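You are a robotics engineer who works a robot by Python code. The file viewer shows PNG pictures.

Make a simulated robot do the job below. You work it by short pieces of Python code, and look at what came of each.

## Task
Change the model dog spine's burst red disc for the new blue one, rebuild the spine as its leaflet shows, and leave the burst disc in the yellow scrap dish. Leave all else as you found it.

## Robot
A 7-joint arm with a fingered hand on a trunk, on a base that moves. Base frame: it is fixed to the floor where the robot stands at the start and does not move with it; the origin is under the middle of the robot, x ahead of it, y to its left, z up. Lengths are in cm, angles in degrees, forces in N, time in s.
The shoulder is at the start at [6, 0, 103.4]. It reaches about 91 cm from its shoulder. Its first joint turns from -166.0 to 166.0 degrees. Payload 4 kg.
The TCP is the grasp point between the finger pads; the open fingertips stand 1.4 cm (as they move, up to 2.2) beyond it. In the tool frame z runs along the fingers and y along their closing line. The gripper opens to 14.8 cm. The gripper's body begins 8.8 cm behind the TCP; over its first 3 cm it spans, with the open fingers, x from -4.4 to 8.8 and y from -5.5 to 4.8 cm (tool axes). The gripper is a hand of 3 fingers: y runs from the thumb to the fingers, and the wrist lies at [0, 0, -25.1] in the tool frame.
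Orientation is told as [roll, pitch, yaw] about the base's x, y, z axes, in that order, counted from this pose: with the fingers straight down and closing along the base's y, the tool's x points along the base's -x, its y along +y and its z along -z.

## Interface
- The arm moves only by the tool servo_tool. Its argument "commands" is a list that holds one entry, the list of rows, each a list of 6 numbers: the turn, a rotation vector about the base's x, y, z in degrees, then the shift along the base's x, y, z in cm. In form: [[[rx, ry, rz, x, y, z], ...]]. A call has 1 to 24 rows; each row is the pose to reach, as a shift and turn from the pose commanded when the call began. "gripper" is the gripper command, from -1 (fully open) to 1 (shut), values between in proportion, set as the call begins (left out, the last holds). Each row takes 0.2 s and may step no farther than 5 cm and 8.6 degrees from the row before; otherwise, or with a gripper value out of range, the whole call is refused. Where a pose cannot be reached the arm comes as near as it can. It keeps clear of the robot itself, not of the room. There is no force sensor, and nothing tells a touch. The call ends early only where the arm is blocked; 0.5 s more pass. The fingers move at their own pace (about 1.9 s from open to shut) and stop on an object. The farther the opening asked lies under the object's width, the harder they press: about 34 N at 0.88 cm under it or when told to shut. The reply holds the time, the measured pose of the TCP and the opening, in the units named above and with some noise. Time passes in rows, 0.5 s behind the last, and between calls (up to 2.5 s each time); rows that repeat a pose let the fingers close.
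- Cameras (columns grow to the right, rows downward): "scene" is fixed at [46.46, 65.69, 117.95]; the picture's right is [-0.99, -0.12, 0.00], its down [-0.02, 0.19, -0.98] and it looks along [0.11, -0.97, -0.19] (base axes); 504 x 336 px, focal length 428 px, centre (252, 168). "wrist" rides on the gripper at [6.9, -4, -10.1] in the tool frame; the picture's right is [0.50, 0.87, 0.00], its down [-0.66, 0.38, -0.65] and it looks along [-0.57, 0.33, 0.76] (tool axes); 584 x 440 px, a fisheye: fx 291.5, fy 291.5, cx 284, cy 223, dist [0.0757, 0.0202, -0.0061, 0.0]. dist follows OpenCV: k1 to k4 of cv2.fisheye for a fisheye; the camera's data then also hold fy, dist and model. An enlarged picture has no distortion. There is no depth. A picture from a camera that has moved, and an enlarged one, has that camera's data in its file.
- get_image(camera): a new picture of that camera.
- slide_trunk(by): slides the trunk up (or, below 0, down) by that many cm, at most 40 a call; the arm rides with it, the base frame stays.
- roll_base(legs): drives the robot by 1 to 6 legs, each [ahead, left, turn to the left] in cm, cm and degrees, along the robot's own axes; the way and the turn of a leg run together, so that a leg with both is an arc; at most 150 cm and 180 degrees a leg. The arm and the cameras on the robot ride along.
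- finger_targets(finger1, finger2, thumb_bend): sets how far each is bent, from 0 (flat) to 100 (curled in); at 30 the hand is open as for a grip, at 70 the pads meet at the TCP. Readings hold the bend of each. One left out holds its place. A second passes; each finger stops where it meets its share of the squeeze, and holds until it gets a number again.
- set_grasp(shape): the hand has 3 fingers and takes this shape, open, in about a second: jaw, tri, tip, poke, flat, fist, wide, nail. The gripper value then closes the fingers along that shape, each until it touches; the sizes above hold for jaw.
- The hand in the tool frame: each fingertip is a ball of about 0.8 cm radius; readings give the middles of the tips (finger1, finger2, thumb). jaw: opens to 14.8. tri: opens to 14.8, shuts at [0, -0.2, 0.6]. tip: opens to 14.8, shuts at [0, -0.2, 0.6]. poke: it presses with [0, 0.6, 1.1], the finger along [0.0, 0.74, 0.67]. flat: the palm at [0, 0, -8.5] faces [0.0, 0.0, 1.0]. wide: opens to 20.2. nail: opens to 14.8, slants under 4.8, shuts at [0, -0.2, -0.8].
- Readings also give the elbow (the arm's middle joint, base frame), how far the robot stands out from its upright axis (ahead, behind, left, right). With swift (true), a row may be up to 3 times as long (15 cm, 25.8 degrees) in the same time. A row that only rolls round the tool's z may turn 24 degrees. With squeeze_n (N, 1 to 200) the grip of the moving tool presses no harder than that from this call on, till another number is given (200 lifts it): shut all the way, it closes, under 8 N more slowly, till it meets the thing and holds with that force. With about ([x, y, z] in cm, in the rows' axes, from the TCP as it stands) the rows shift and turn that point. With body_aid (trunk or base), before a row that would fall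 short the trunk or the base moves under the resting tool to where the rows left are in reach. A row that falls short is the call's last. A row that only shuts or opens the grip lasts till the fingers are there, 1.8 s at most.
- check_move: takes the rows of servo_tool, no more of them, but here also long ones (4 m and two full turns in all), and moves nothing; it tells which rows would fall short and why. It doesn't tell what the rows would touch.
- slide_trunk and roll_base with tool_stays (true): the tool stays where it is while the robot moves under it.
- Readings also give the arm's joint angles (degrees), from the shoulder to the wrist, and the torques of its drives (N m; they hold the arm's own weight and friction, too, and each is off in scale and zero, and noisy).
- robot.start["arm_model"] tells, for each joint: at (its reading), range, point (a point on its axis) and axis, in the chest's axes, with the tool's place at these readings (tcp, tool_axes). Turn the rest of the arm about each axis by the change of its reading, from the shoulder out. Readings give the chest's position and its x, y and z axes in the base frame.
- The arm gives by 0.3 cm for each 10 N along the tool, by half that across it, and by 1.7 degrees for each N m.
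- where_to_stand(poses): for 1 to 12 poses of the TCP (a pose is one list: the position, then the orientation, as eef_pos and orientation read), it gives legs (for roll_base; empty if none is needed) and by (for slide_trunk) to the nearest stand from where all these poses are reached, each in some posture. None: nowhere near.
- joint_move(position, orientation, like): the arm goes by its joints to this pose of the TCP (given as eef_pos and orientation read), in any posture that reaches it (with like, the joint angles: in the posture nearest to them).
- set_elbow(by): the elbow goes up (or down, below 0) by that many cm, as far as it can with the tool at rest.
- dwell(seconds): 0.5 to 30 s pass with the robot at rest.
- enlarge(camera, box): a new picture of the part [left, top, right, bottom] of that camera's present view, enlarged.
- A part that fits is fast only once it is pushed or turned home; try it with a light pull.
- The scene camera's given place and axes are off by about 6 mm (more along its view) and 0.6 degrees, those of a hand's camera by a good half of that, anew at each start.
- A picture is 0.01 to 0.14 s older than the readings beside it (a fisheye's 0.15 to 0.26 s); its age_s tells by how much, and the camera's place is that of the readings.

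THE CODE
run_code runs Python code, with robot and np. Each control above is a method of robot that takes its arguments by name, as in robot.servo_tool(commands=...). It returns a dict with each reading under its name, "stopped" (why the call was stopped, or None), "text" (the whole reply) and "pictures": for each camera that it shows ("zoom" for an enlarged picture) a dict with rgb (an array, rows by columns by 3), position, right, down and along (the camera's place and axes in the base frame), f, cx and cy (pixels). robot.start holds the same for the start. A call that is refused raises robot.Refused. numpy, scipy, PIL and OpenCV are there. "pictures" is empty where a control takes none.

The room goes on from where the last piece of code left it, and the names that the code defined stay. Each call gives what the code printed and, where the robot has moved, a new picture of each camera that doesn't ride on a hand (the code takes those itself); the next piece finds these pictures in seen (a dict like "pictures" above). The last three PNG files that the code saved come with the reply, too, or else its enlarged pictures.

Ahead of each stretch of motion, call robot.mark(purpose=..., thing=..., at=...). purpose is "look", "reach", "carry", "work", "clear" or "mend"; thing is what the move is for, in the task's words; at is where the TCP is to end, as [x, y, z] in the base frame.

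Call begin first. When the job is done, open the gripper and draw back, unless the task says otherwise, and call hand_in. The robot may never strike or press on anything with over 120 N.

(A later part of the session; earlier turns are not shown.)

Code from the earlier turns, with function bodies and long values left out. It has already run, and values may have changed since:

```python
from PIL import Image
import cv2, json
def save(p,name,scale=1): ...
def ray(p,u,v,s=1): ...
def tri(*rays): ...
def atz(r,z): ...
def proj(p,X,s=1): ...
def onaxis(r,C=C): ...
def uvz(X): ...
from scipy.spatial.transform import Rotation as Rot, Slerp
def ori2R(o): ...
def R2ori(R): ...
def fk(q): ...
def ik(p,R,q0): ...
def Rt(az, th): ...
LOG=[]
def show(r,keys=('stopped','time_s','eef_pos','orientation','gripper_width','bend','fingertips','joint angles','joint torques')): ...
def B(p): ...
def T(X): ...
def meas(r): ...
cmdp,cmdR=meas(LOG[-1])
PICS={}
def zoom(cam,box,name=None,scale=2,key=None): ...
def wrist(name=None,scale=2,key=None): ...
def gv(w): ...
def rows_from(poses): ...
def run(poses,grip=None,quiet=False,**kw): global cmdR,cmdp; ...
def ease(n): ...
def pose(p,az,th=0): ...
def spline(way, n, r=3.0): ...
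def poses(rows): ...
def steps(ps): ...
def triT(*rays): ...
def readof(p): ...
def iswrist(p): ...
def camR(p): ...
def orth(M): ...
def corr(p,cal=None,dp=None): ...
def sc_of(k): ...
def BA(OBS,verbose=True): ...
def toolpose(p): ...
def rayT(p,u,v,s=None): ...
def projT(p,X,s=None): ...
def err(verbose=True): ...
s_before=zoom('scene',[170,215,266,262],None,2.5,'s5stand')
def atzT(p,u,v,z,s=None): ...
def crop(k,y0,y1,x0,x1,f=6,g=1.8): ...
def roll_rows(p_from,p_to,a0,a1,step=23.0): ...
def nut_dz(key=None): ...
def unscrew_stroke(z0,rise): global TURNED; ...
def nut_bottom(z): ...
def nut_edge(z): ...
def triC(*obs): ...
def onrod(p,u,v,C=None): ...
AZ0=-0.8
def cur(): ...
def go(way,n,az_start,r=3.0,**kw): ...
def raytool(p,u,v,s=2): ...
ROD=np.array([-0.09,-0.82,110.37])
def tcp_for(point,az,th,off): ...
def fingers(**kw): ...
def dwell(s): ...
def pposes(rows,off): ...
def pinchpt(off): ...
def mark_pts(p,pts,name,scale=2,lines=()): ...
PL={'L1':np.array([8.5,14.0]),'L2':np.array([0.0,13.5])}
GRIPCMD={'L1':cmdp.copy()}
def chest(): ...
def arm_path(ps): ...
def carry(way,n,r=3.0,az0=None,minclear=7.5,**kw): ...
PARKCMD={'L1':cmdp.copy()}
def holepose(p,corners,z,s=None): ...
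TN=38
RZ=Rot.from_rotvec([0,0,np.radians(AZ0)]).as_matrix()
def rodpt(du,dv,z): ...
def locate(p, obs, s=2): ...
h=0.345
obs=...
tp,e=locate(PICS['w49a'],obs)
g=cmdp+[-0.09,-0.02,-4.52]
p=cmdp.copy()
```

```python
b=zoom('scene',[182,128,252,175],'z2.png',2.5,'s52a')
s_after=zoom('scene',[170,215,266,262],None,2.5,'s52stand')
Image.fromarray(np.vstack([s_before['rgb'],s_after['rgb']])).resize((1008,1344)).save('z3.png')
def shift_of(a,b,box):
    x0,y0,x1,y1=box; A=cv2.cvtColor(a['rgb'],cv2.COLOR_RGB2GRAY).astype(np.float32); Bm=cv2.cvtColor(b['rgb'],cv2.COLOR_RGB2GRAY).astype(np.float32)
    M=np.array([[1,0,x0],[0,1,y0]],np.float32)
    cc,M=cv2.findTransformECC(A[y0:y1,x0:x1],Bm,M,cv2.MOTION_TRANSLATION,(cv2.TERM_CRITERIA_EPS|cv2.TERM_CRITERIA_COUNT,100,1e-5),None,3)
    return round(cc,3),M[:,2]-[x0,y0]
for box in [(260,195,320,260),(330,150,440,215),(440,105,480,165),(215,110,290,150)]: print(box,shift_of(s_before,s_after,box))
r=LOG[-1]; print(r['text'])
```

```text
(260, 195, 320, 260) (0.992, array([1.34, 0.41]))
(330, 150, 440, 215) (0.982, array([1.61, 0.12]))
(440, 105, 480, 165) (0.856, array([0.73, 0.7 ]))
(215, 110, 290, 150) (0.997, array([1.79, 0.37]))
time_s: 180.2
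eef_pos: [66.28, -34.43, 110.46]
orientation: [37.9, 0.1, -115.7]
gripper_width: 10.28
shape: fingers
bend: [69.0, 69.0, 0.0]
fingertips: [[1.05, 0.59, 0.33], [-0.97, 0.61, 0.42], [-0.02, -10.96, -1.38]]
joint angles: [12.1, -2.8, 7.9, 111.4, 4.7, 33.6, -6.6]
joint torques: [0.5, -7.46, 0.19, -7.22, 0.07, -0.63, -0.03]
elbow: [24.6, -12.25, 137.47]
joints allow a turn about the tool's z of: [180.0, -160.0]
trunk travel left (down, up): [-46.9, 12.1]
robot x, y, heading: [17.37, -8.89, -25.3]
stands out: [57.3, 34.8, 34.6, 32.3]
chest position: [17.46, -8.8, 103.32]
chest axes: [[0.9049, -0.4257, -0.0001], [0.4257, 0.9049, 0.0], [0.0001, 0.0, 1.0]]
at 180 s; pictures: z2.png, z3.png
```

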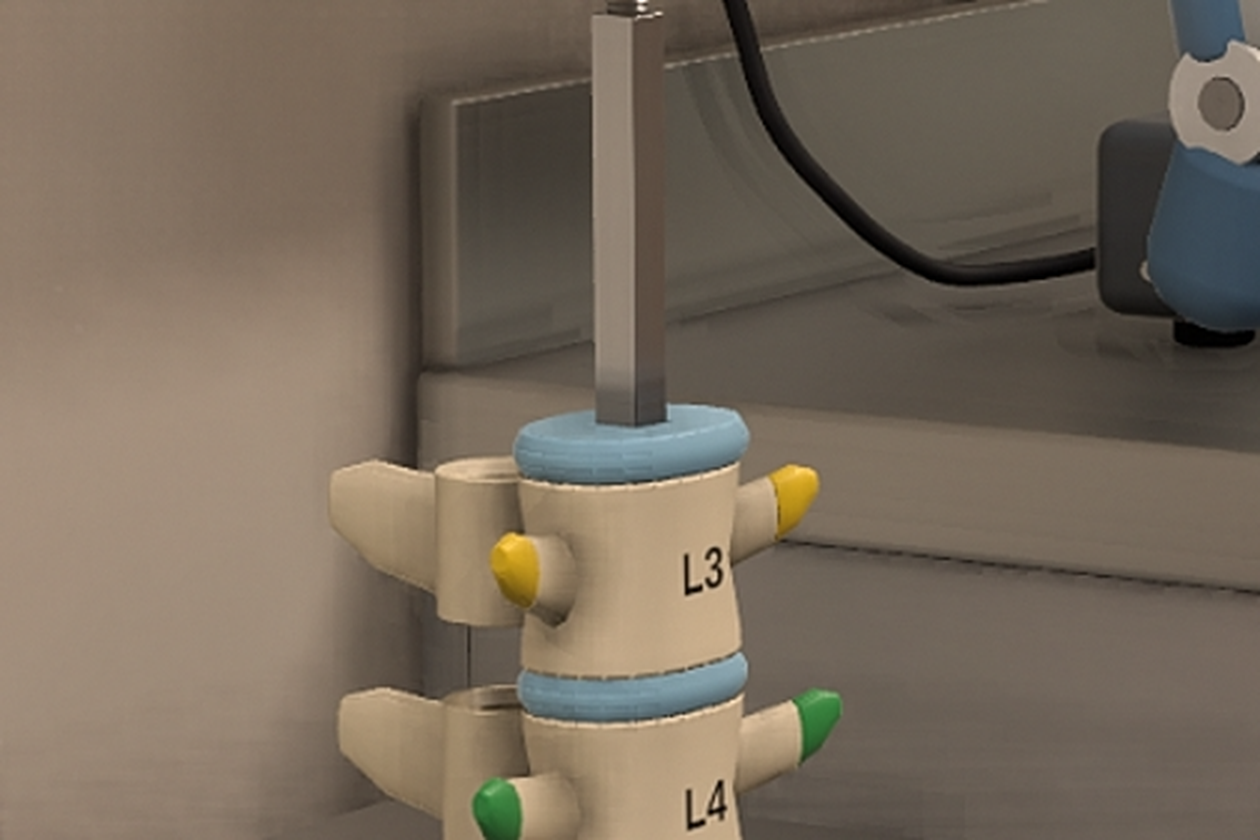

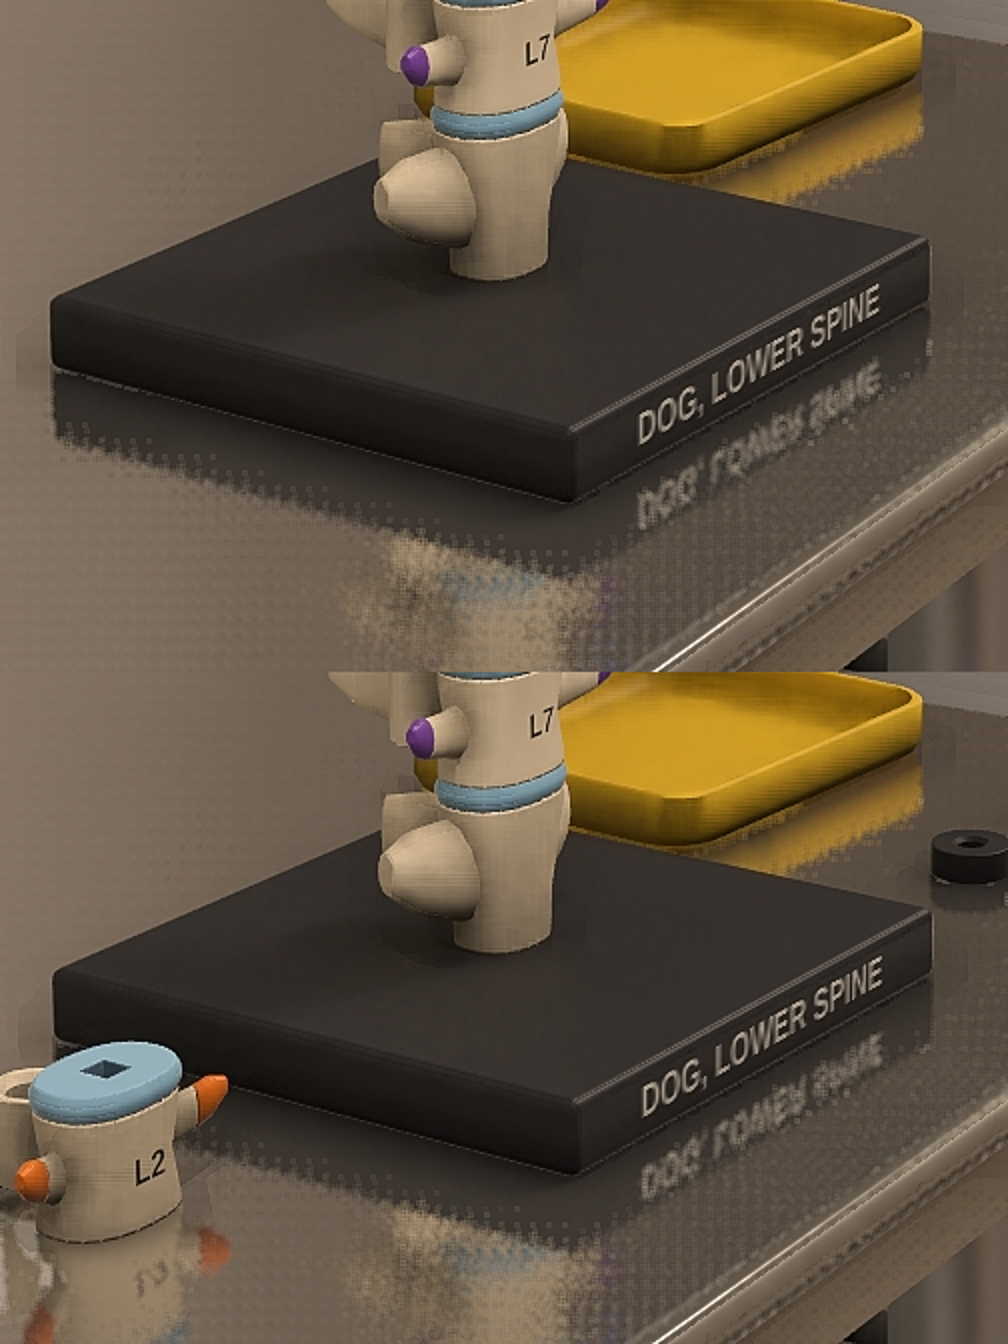

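```python
ROD[:2]+=[-0.07,0.0]
AD=AZ0+41; TD=30; OFFD=np.array([0,1.2,0.7])
def diag_target(z): return tcp_for(rodpt(0.08,-0.03,z),AD,TD,OFFD)
robot.mark(purpose='mend',thing='vertebra L3 with its disc: grip anew, through the rod axis',at=list(B(diag_target(100.2))))
r=fingers(finger1=57,finger2=57)
g=diag_target(104.3)-np.array([0.0,-0.2,0.25])
r=carry([[g[0],g[1],109,AD-8,TD+2],[*g,AD,TD]],10,r=2,minclear=3); err()
a=zoom('wrist',[190,90,390,290],'z1.png',2,'w53a')
b=zoom('scene',[165,85,300,175],'z2.png',2.5,'s53a')
```

```text
t 181.5 bend [59.0, 59.0, 0.0] tips [[2.48, 1.38, 0.58], [-2.56, 1.33, 0.57], [-0.02, -10.96, -1.38]] stopped None
steps (np.float64(1.61), np.float64(6.52)) clear 5.9 q end [ 19.  10.   3. 105.  31.  52. -74.] every row is in reach
stopped None t 183.9 tcp [ -1.09  -1.67 104.14] err [ 0.05 -0.13  0.08] rot err [-0.06  0.08 -0.1 ] w 11.63
   bend [56.0, 56.0, 0.0] tips [[3.06, 1.73, 0.59], [-2.89, 1.66, 0.58], [-0.02, -10.96, -1.38]] q [17.6, 9.4, 1.0, 105.1, 31.5, 52.7, -73.8] tau [0.42, -10.79, 0.29, -6.49, 0.36, -0.2, 0.02] chest z 103.32
true tcp [ -1.16  -1.71 104.24] minus cmd [-0.02 -0.16  0.19] rot [-0.16  0.09  0.04]
at 184 s; pictures: scene, z1.png, z2.png
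```

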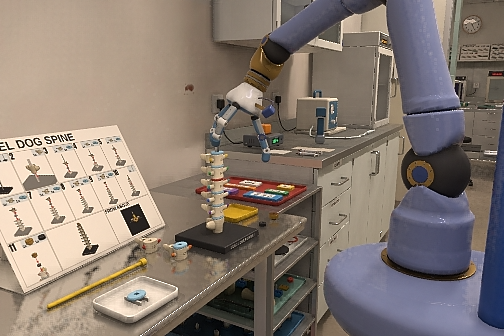

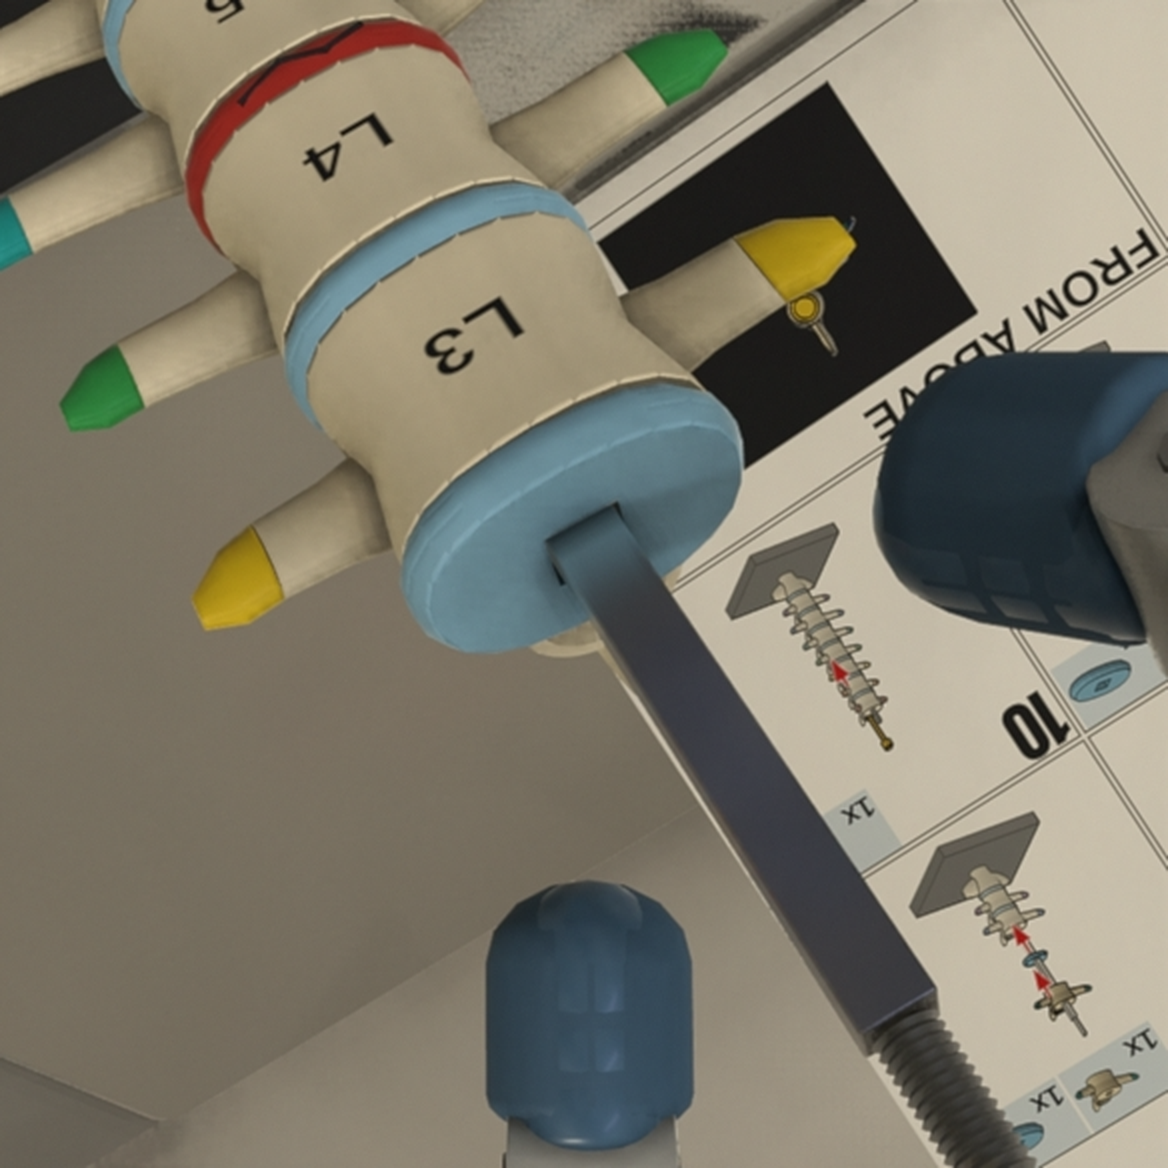

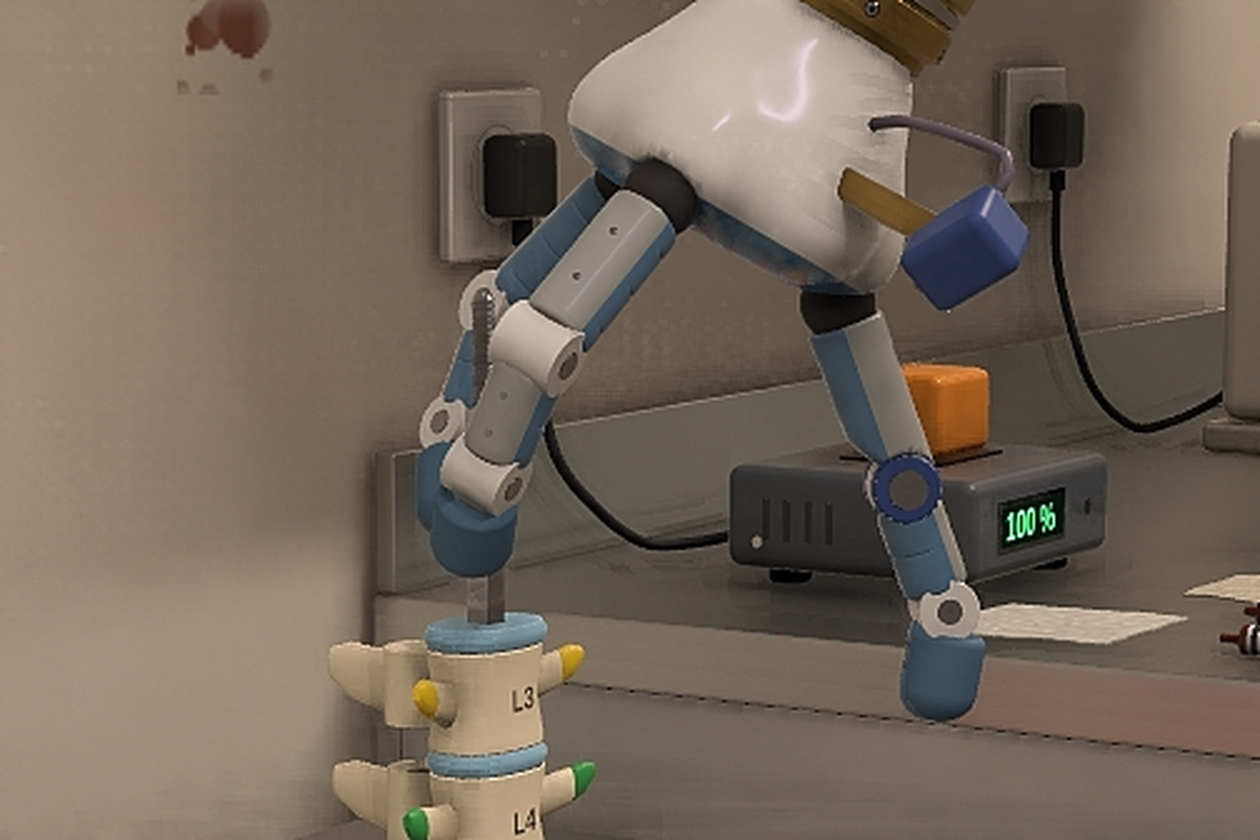

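```python
obs=[(rodpt(-h,-h,107.44),(866,1037)),(rodpt(-h,h,107.44),(934,989)),(rodpt(-h,-h,102.0),(551,542)),(rodpt(-h,h,102.0),(613,508))]
tp,e=locate(PICS['w53a'],obs); print(tp,e,toolpose(PICS['w53a'])[0],cmdp)
OFFD=np.array([0,1.2,0.6])
tp=(tp+toolpose(PICS['w53a'])[0])/2
g=cmdp+diag_target(100.2)-tp; print(g)
r=go([[*g,AD,TD]],7,AD,squeeze_n=12); err()
a=zoom('wrist',[200,130,380,310],'z3.png',2,'w54a')
r=fingers(finger1=72,finger2=72)
a=zoom('wrist',[200,130,380,310],'z1.png',2,'w55a')
b=zoom('scene',[182,128,252,175],'z2.png',2.5,'s55a')
```

```text
[ -0.96  -1.69 104.29] [0.05 0.04 0.02 0.02] [ -1.16  -1.71 104.24] [ -1.14  -1.55 104.06]
[-1.18 -1.56 99.91]
steps (np.float64(0.8), 0)
stopped None t 185.6 tcp [ -1.15  -1.69 100.05] err [ 0.04 -0.13  0.14] rot err [-0.06  0.08 -0.1 ] w 11.63
   bend [56.0, 56.0, 0.0] tips [[3.06, 1.73, 0.59], [-2.89, 1.66, 0.58], [-0.02, -10.96, -1.38]] q [18.2, 11.8, 1.6, 109.7, 34.5, 46.7, -78.6] tau [0.07, -11.07, 0.46, -6.17, 0.38, -0.12, 0.0] chest z 103.32
true tcp [ -1.14  -1.62 100.01] minus cmd [ 0.04 -0.06  0.1 ] rot [-0.17  0.02  0.04]
t 186.9 bend [60.0, 60.0, 0.0] tips [[2.22, 1.14, 0.98], [-2.24, 1.18, 0.96], [-0.02, -10.96, -1.38]] stopped None
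at 187 s; pictures: scene, z3.png, z1.png, z2.png
```

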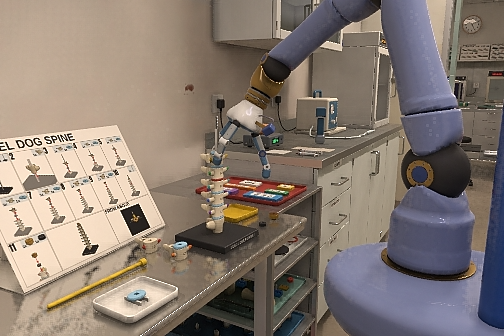

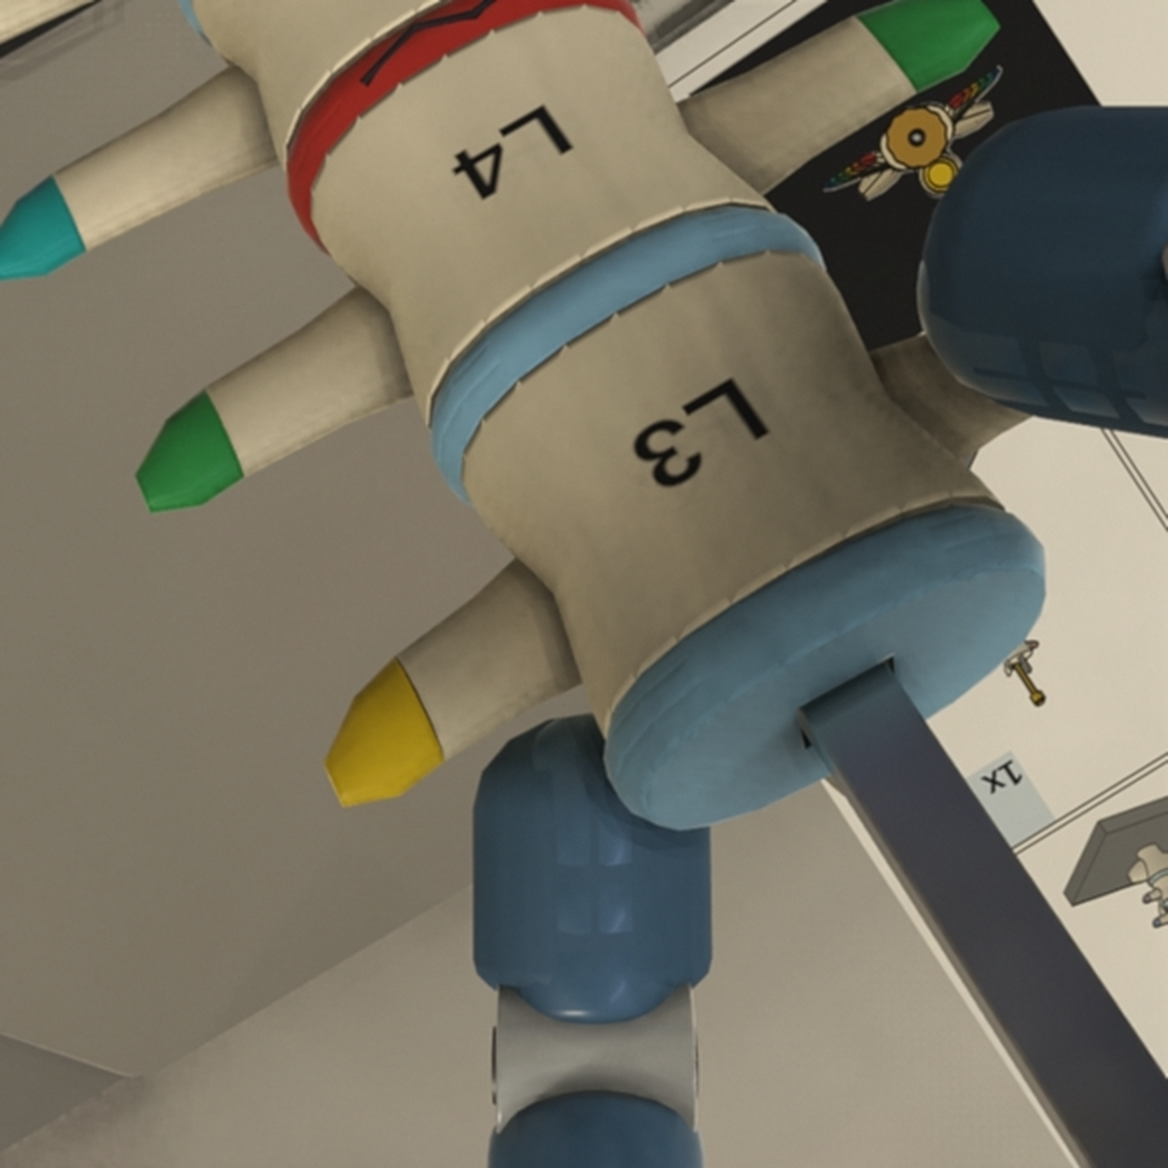

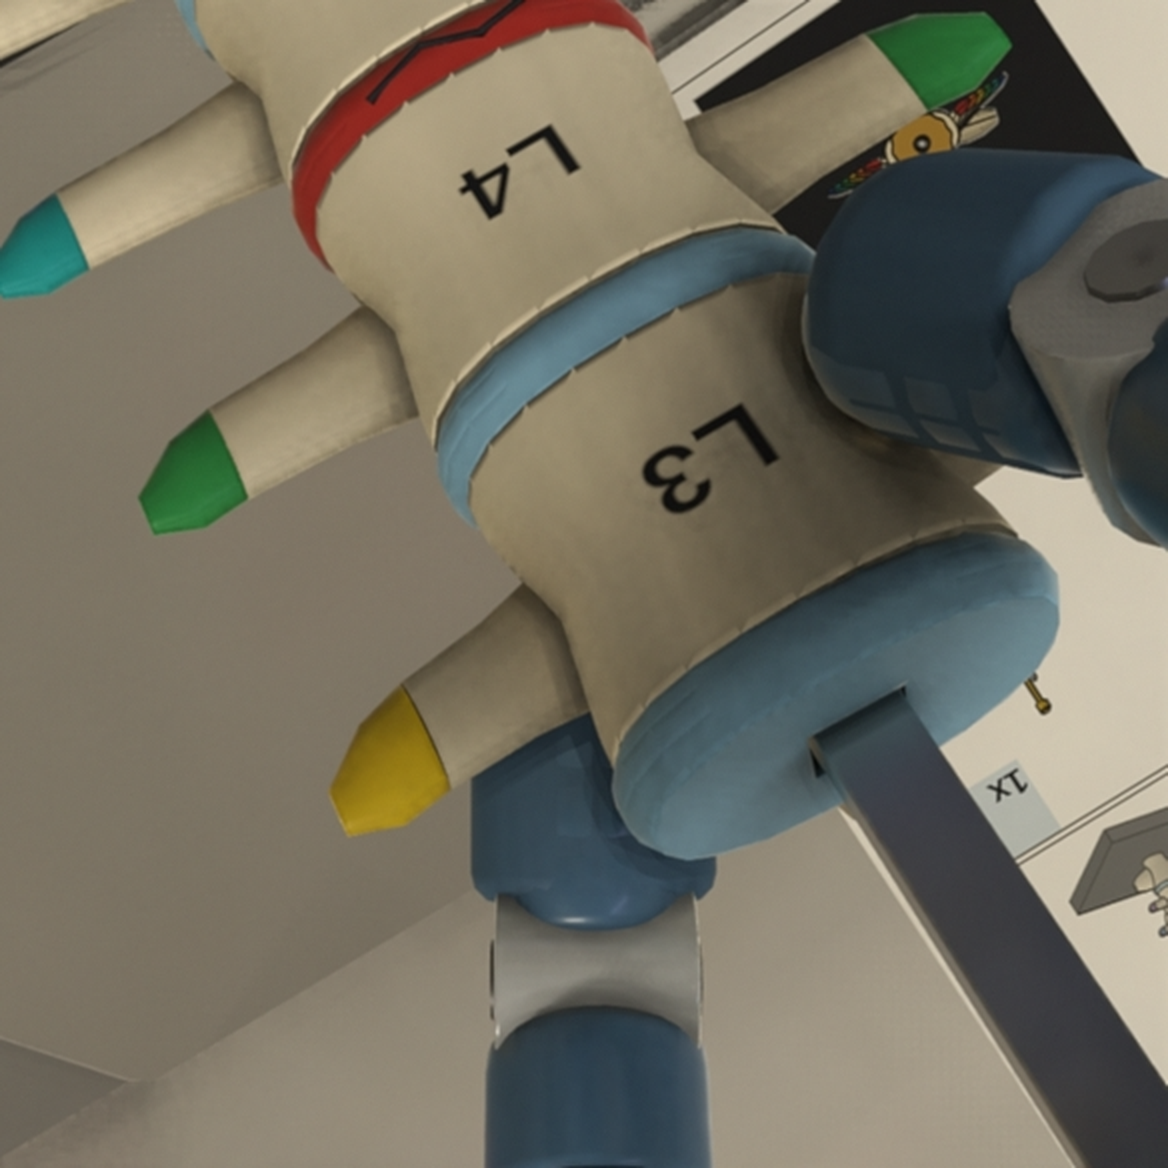

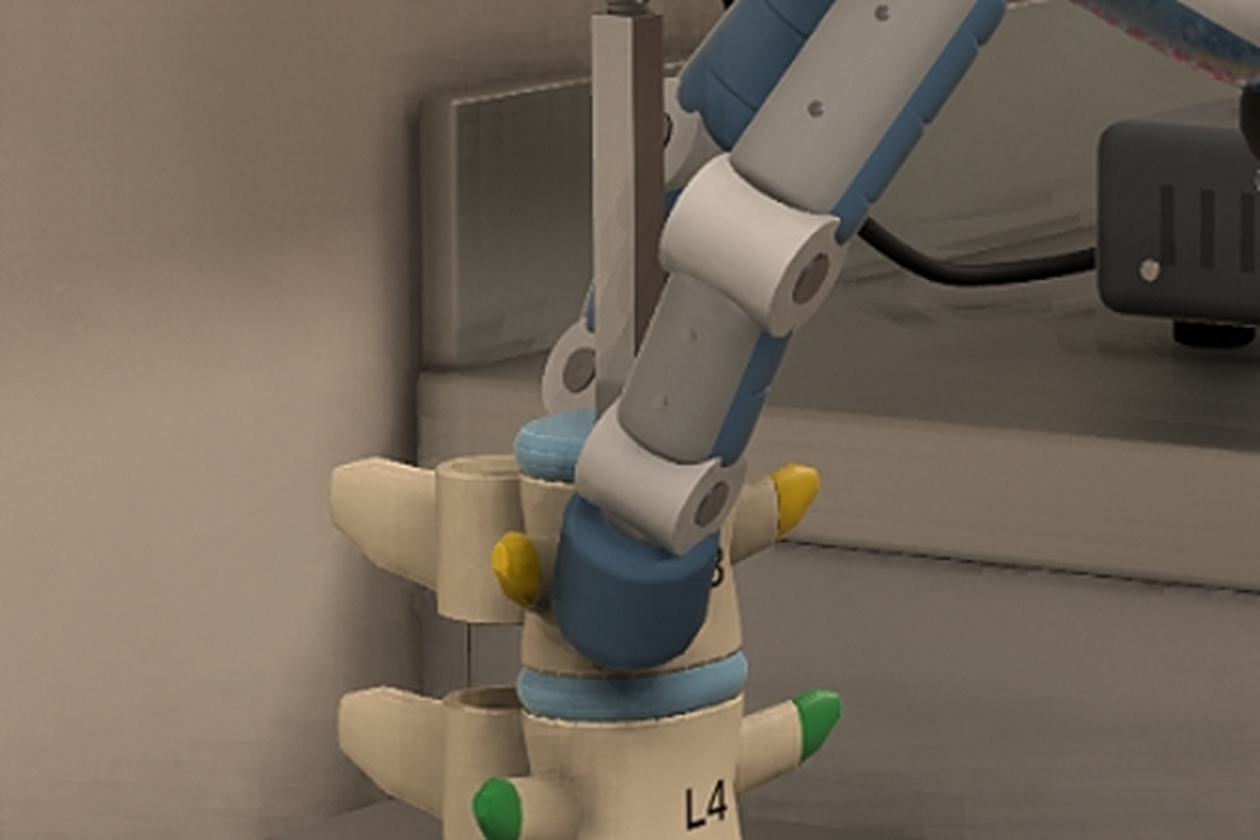

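```python
GRIPCMD['L3d']=cmdp.copy()
robot.mark(purpose='carry',thing='vertebra L3 with its disc to a free spot on the table',at=list(B([*PL['L3'],81.5])))
p=cmdp.copy()
r=run([pose(p+[0,0,hh],AD,TD) for hh in (0,0.15,0.45,0.9,1.4,1.8,2.0)]); err()
a=zoom('wrist',[200,130,380,310],'z1.png',2,'w56a')
b=zoom('scene',[182,128,252,175],'z2.png',2.5,'s56a')
```

```text
stopped None t 188.7 tcp [ -1.21  -1.59 102.08] err [-0.03 -0.03  0.17] rot err [-0.13  0.15 -0.1 ] w 10.97
   bend [60.0, 60.0, 0.0] tips [[2.18, 1.08, 0.95], [-2.28, 1.03, 0.92], [-0.02, -10.96, -1.38]] q [17.8, 10.5, 1.3, 107.7, 32.9, 49.5, -76.0] tau [0.36, -10.92, 0.54, -6.36, 0.54, -0.1, -0.06] chest z 103.32
true tcp [ -1.16  -1.7  102.04] minus cmd [ 0.02 -0.14  0.13] rot [-0.16  0.02 -0.01]
at 189 s; pictures: scene, z1.png, z2.png
```

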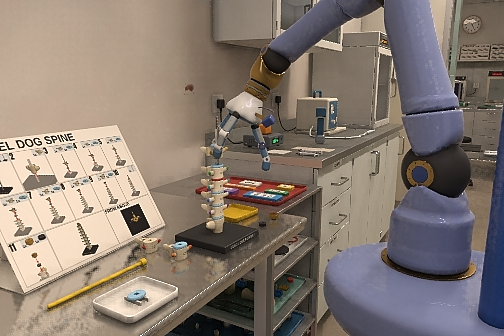

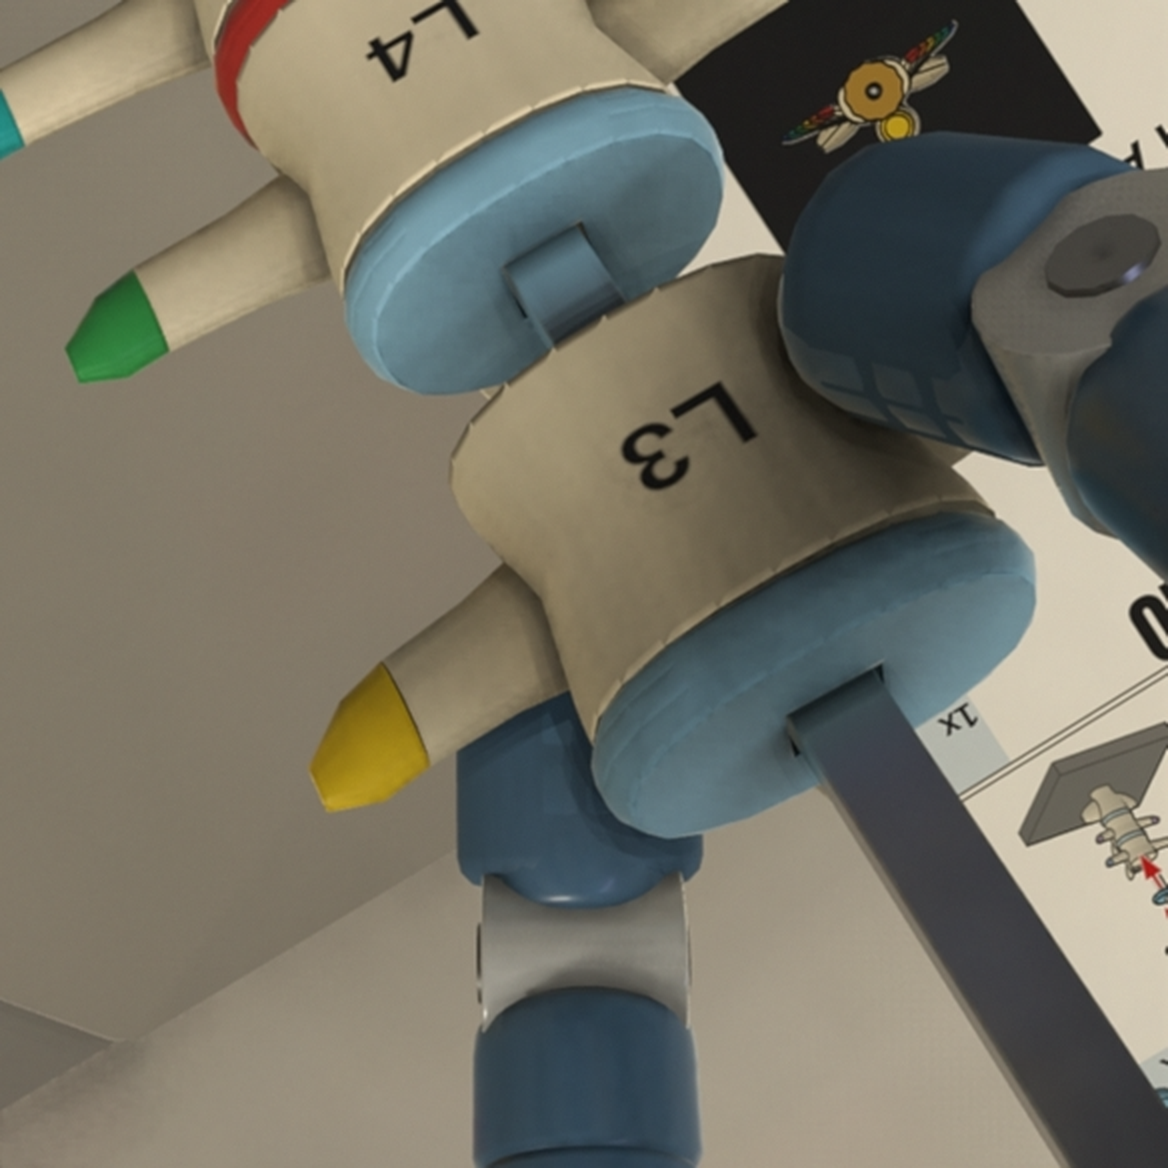

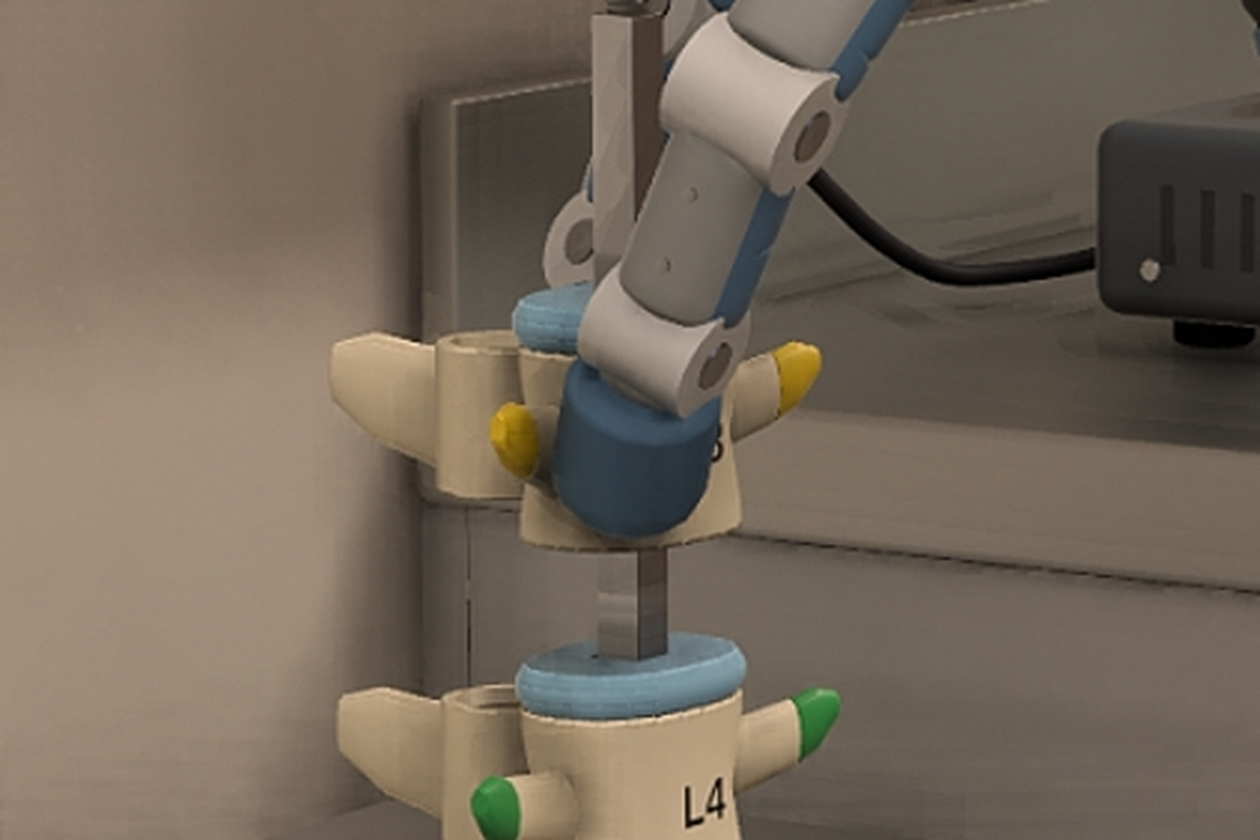

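```python
p=cmdp.copy()
r=run([pose(p+[0,0,8.3*s],AD,TD) for s in ease(12)]); err()
a=zoom('wrist',[200,130,380,310],'z1.png',2,'w57a')
b=zoom('scene',[182,100,252,147],'z2.png',2.5,'s57a')
```

```text
stopped None t 191.5 tcp [ -1.23  -1.65 110.32] err [-0.05 -0.09  0.11] rot err [-0.13  0.15 -0.1 ] w 10.96
   bend [60.0, 60.0, 0.0] tips [[2.18, 1.08, 0.95], [-2.12, 1.14, 0.81], [-0.02, -10.96, -1.38]] q [17.2, 6.9, 0.6, 97.1, 28.2, 61.8, -67.6] tau [0.39, -10.71, 0.37, -6.84, 0.48, -0.14, 0.03] chest z 103.32
true tcp [ -1.16  -1.78 110.48] minus cmd [ 0.02 -0.22  0.27] rot [-0.24  0.13  0.04]
at 192 s; pictures: scene, z1.png, z2.png
```

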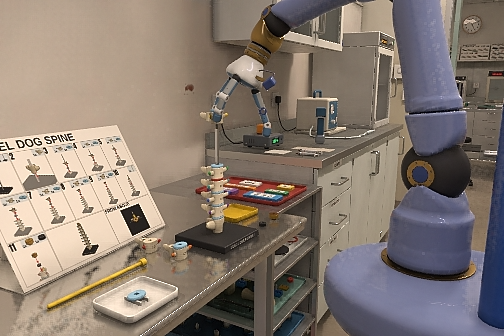

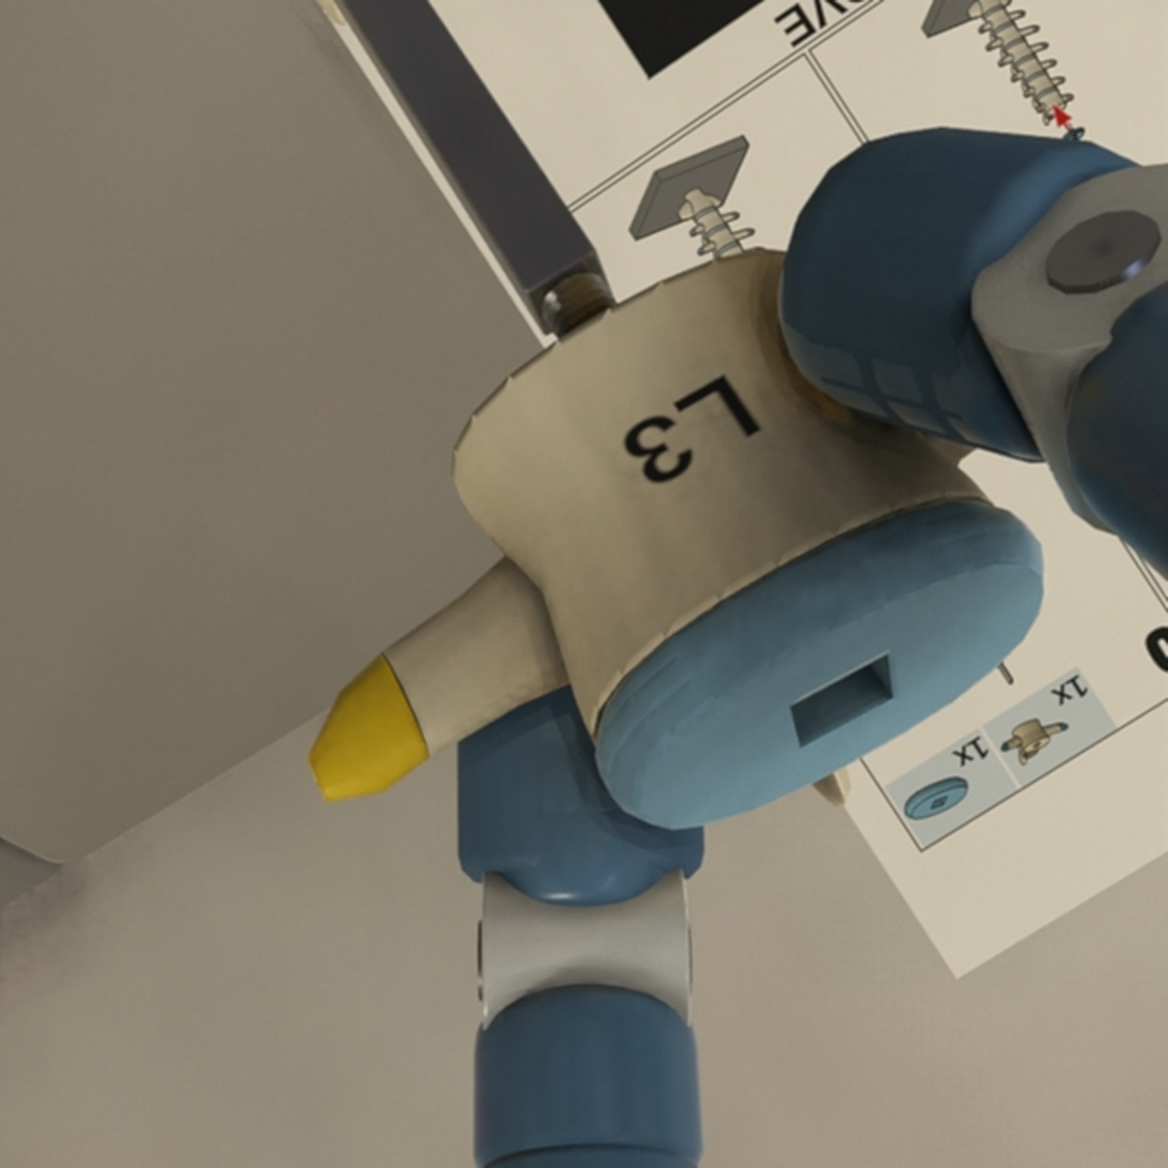

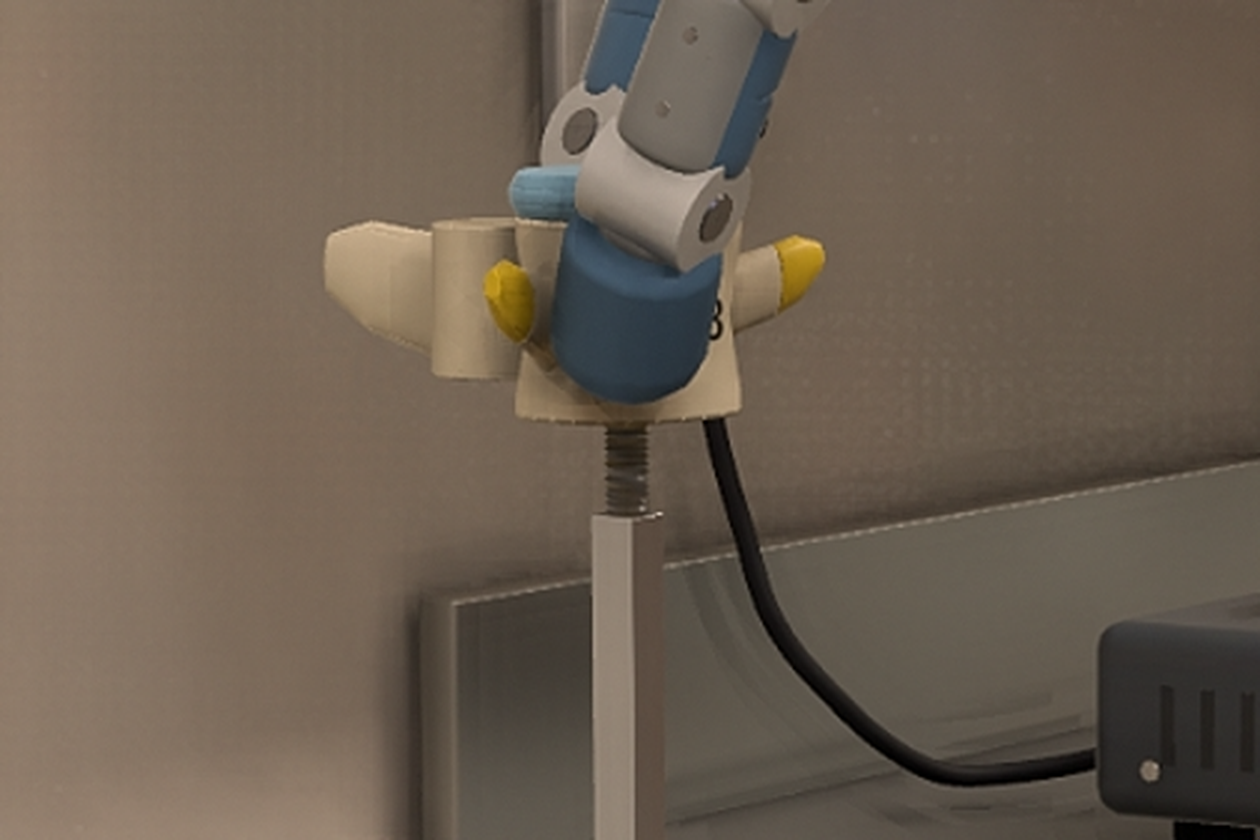

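```python
print(cmdp, T(cmdp), AD, TD, OFFD, PL, PARKCMD, GRIPCMD)
zoom('scene',[150,70,290,175],'a.png',2.5,'c0')
zoom('wrist',[190,90,390,290],'b.png',2,'c1')
```

```text
[ -1.18  -1.56 110.21] [-75.01   0.84 110.21] 40.2 30 [0.  1.2 0.6] {'L1': array([ 8.5, 14. ]), 'L2': array([ 0. , 13.5]), 'L3': array([-7. , 21.3]), 'L4': array([-7.4, 11.8])} {'L1': array([ 8.5 , 14.  , 81.82]), 'L2': array([ 0. , 13.5, 81.6])} {'L1': array([  0.08,  -0.62, 106.86]), 'L2': array([  0.08,  -0.62, 103.66]), 'L3p': array([ 0.17, -0.62, 99.98]), 'L3d': array([-1.18, -1.56, 99.91])}
at 192 s; pictures: a.png, b.png
```

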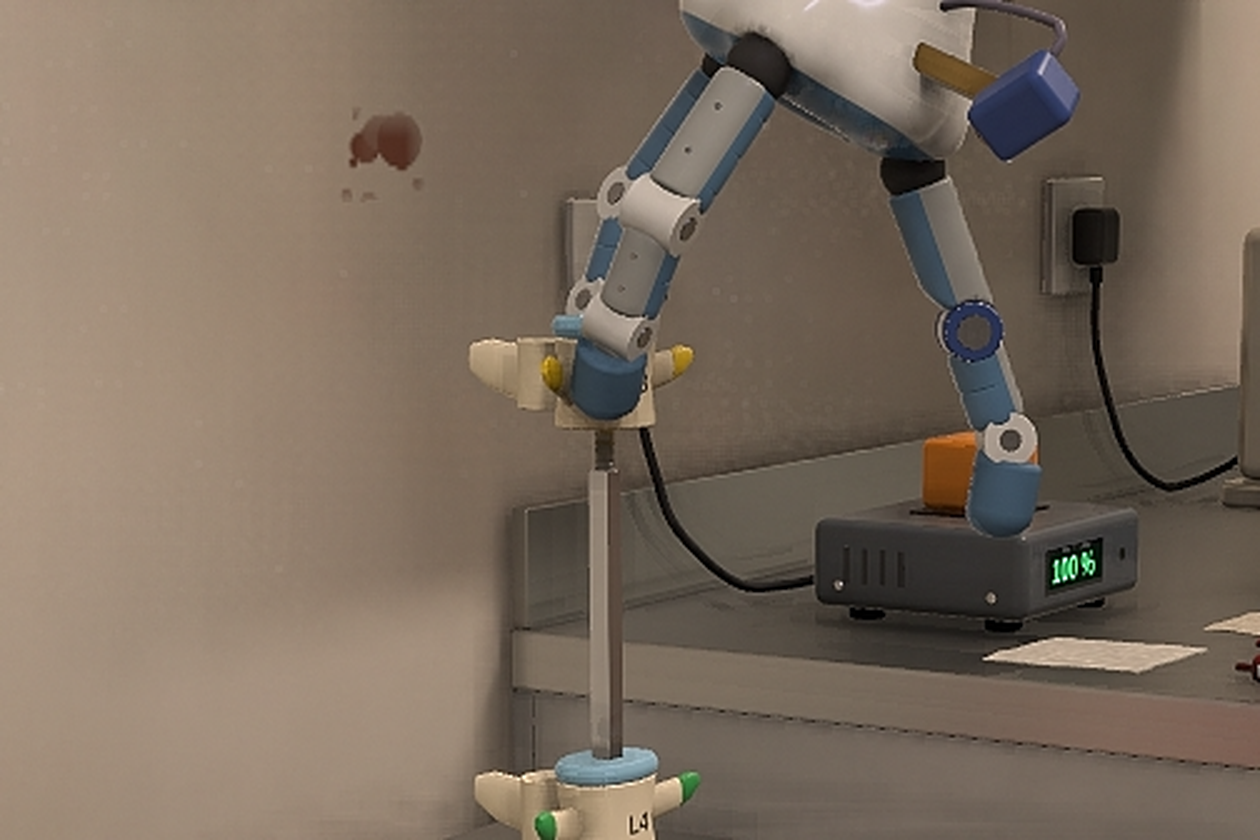

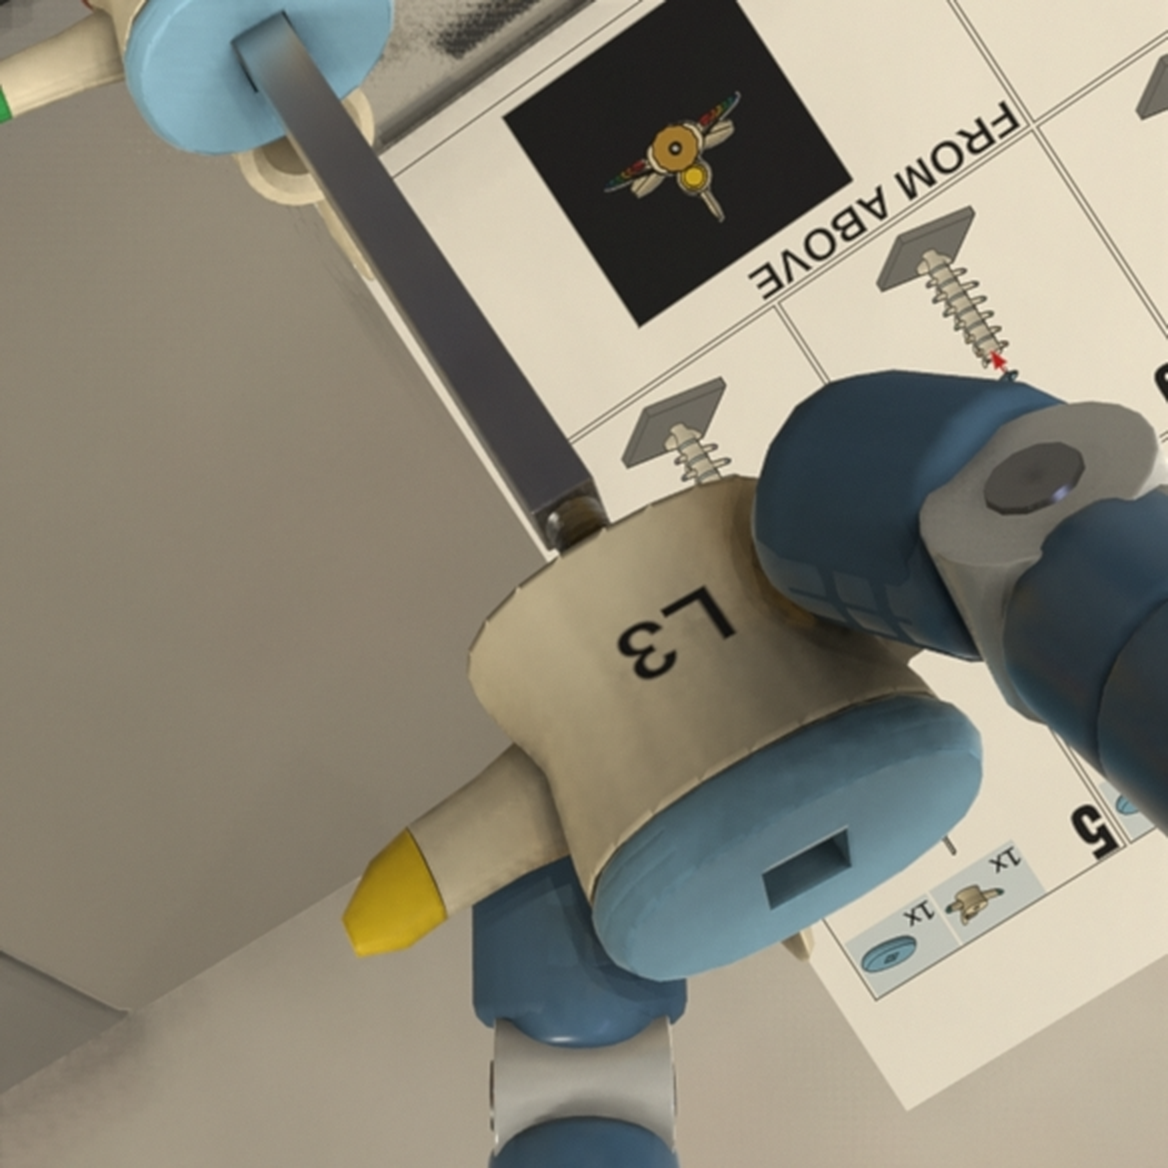

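```python
OFF3=np.array([ROD[0],ROD[1]])-cmdp[:2]; print(OFF3)
t=np.r_[PL['L3']-OFF3,82.6]
robot.mark(purpose='carry',thing='vertebra L3 with its disc',at=B(np.r_[t[:2],81.6]).tolist())
r=carry([[cmdp[0],cmdp[1],114.2,AD,TD],[t[0],t[1],110,AD,TD],[*t,AD,TD]],24,r=[1.8,12],minclear=5)
err()
zoom('wrist',[150,60,450,360],'b.png',2,'l3a')
s=robot.get_image(camera='scene')['pictures']['scene']; save(s,'a.png',2.5)
```

```text
[1.02 0.74]
steps (np.float64(2.82), np.float64(0.0)) clear 10.2 q end [ 11.  28.  33. 133.  28.  -5. -54.] every row is in reach
stopped None t 196.7 tcp [-8.04 20.52 82.59] err [-0.02 -0.04 -0.01] rot err [-0.13  0.15 -0.1 ] w 10.97
   bend [60.0, 60.0, 0.0] tips [[2.18, 1.08, 0.95], [-2.12, 1.14, 0.81], [-0.02, -10.96, -1.38]] q [10.5, 27.5, 32.9, 132.9, 31.0, -5.0, -56.3] tau [0.82, -11.24, 2.33, -3.7, -0.08, -0.3, -0.01] chest z 103.32
true tcp [-8.04 20.44 82.74] minus cmd [-0.02 -0.12  0.14] rot [-0.27  0.07 -0.  ]
at 197 s; pictures: scene, b.png, a.png
```

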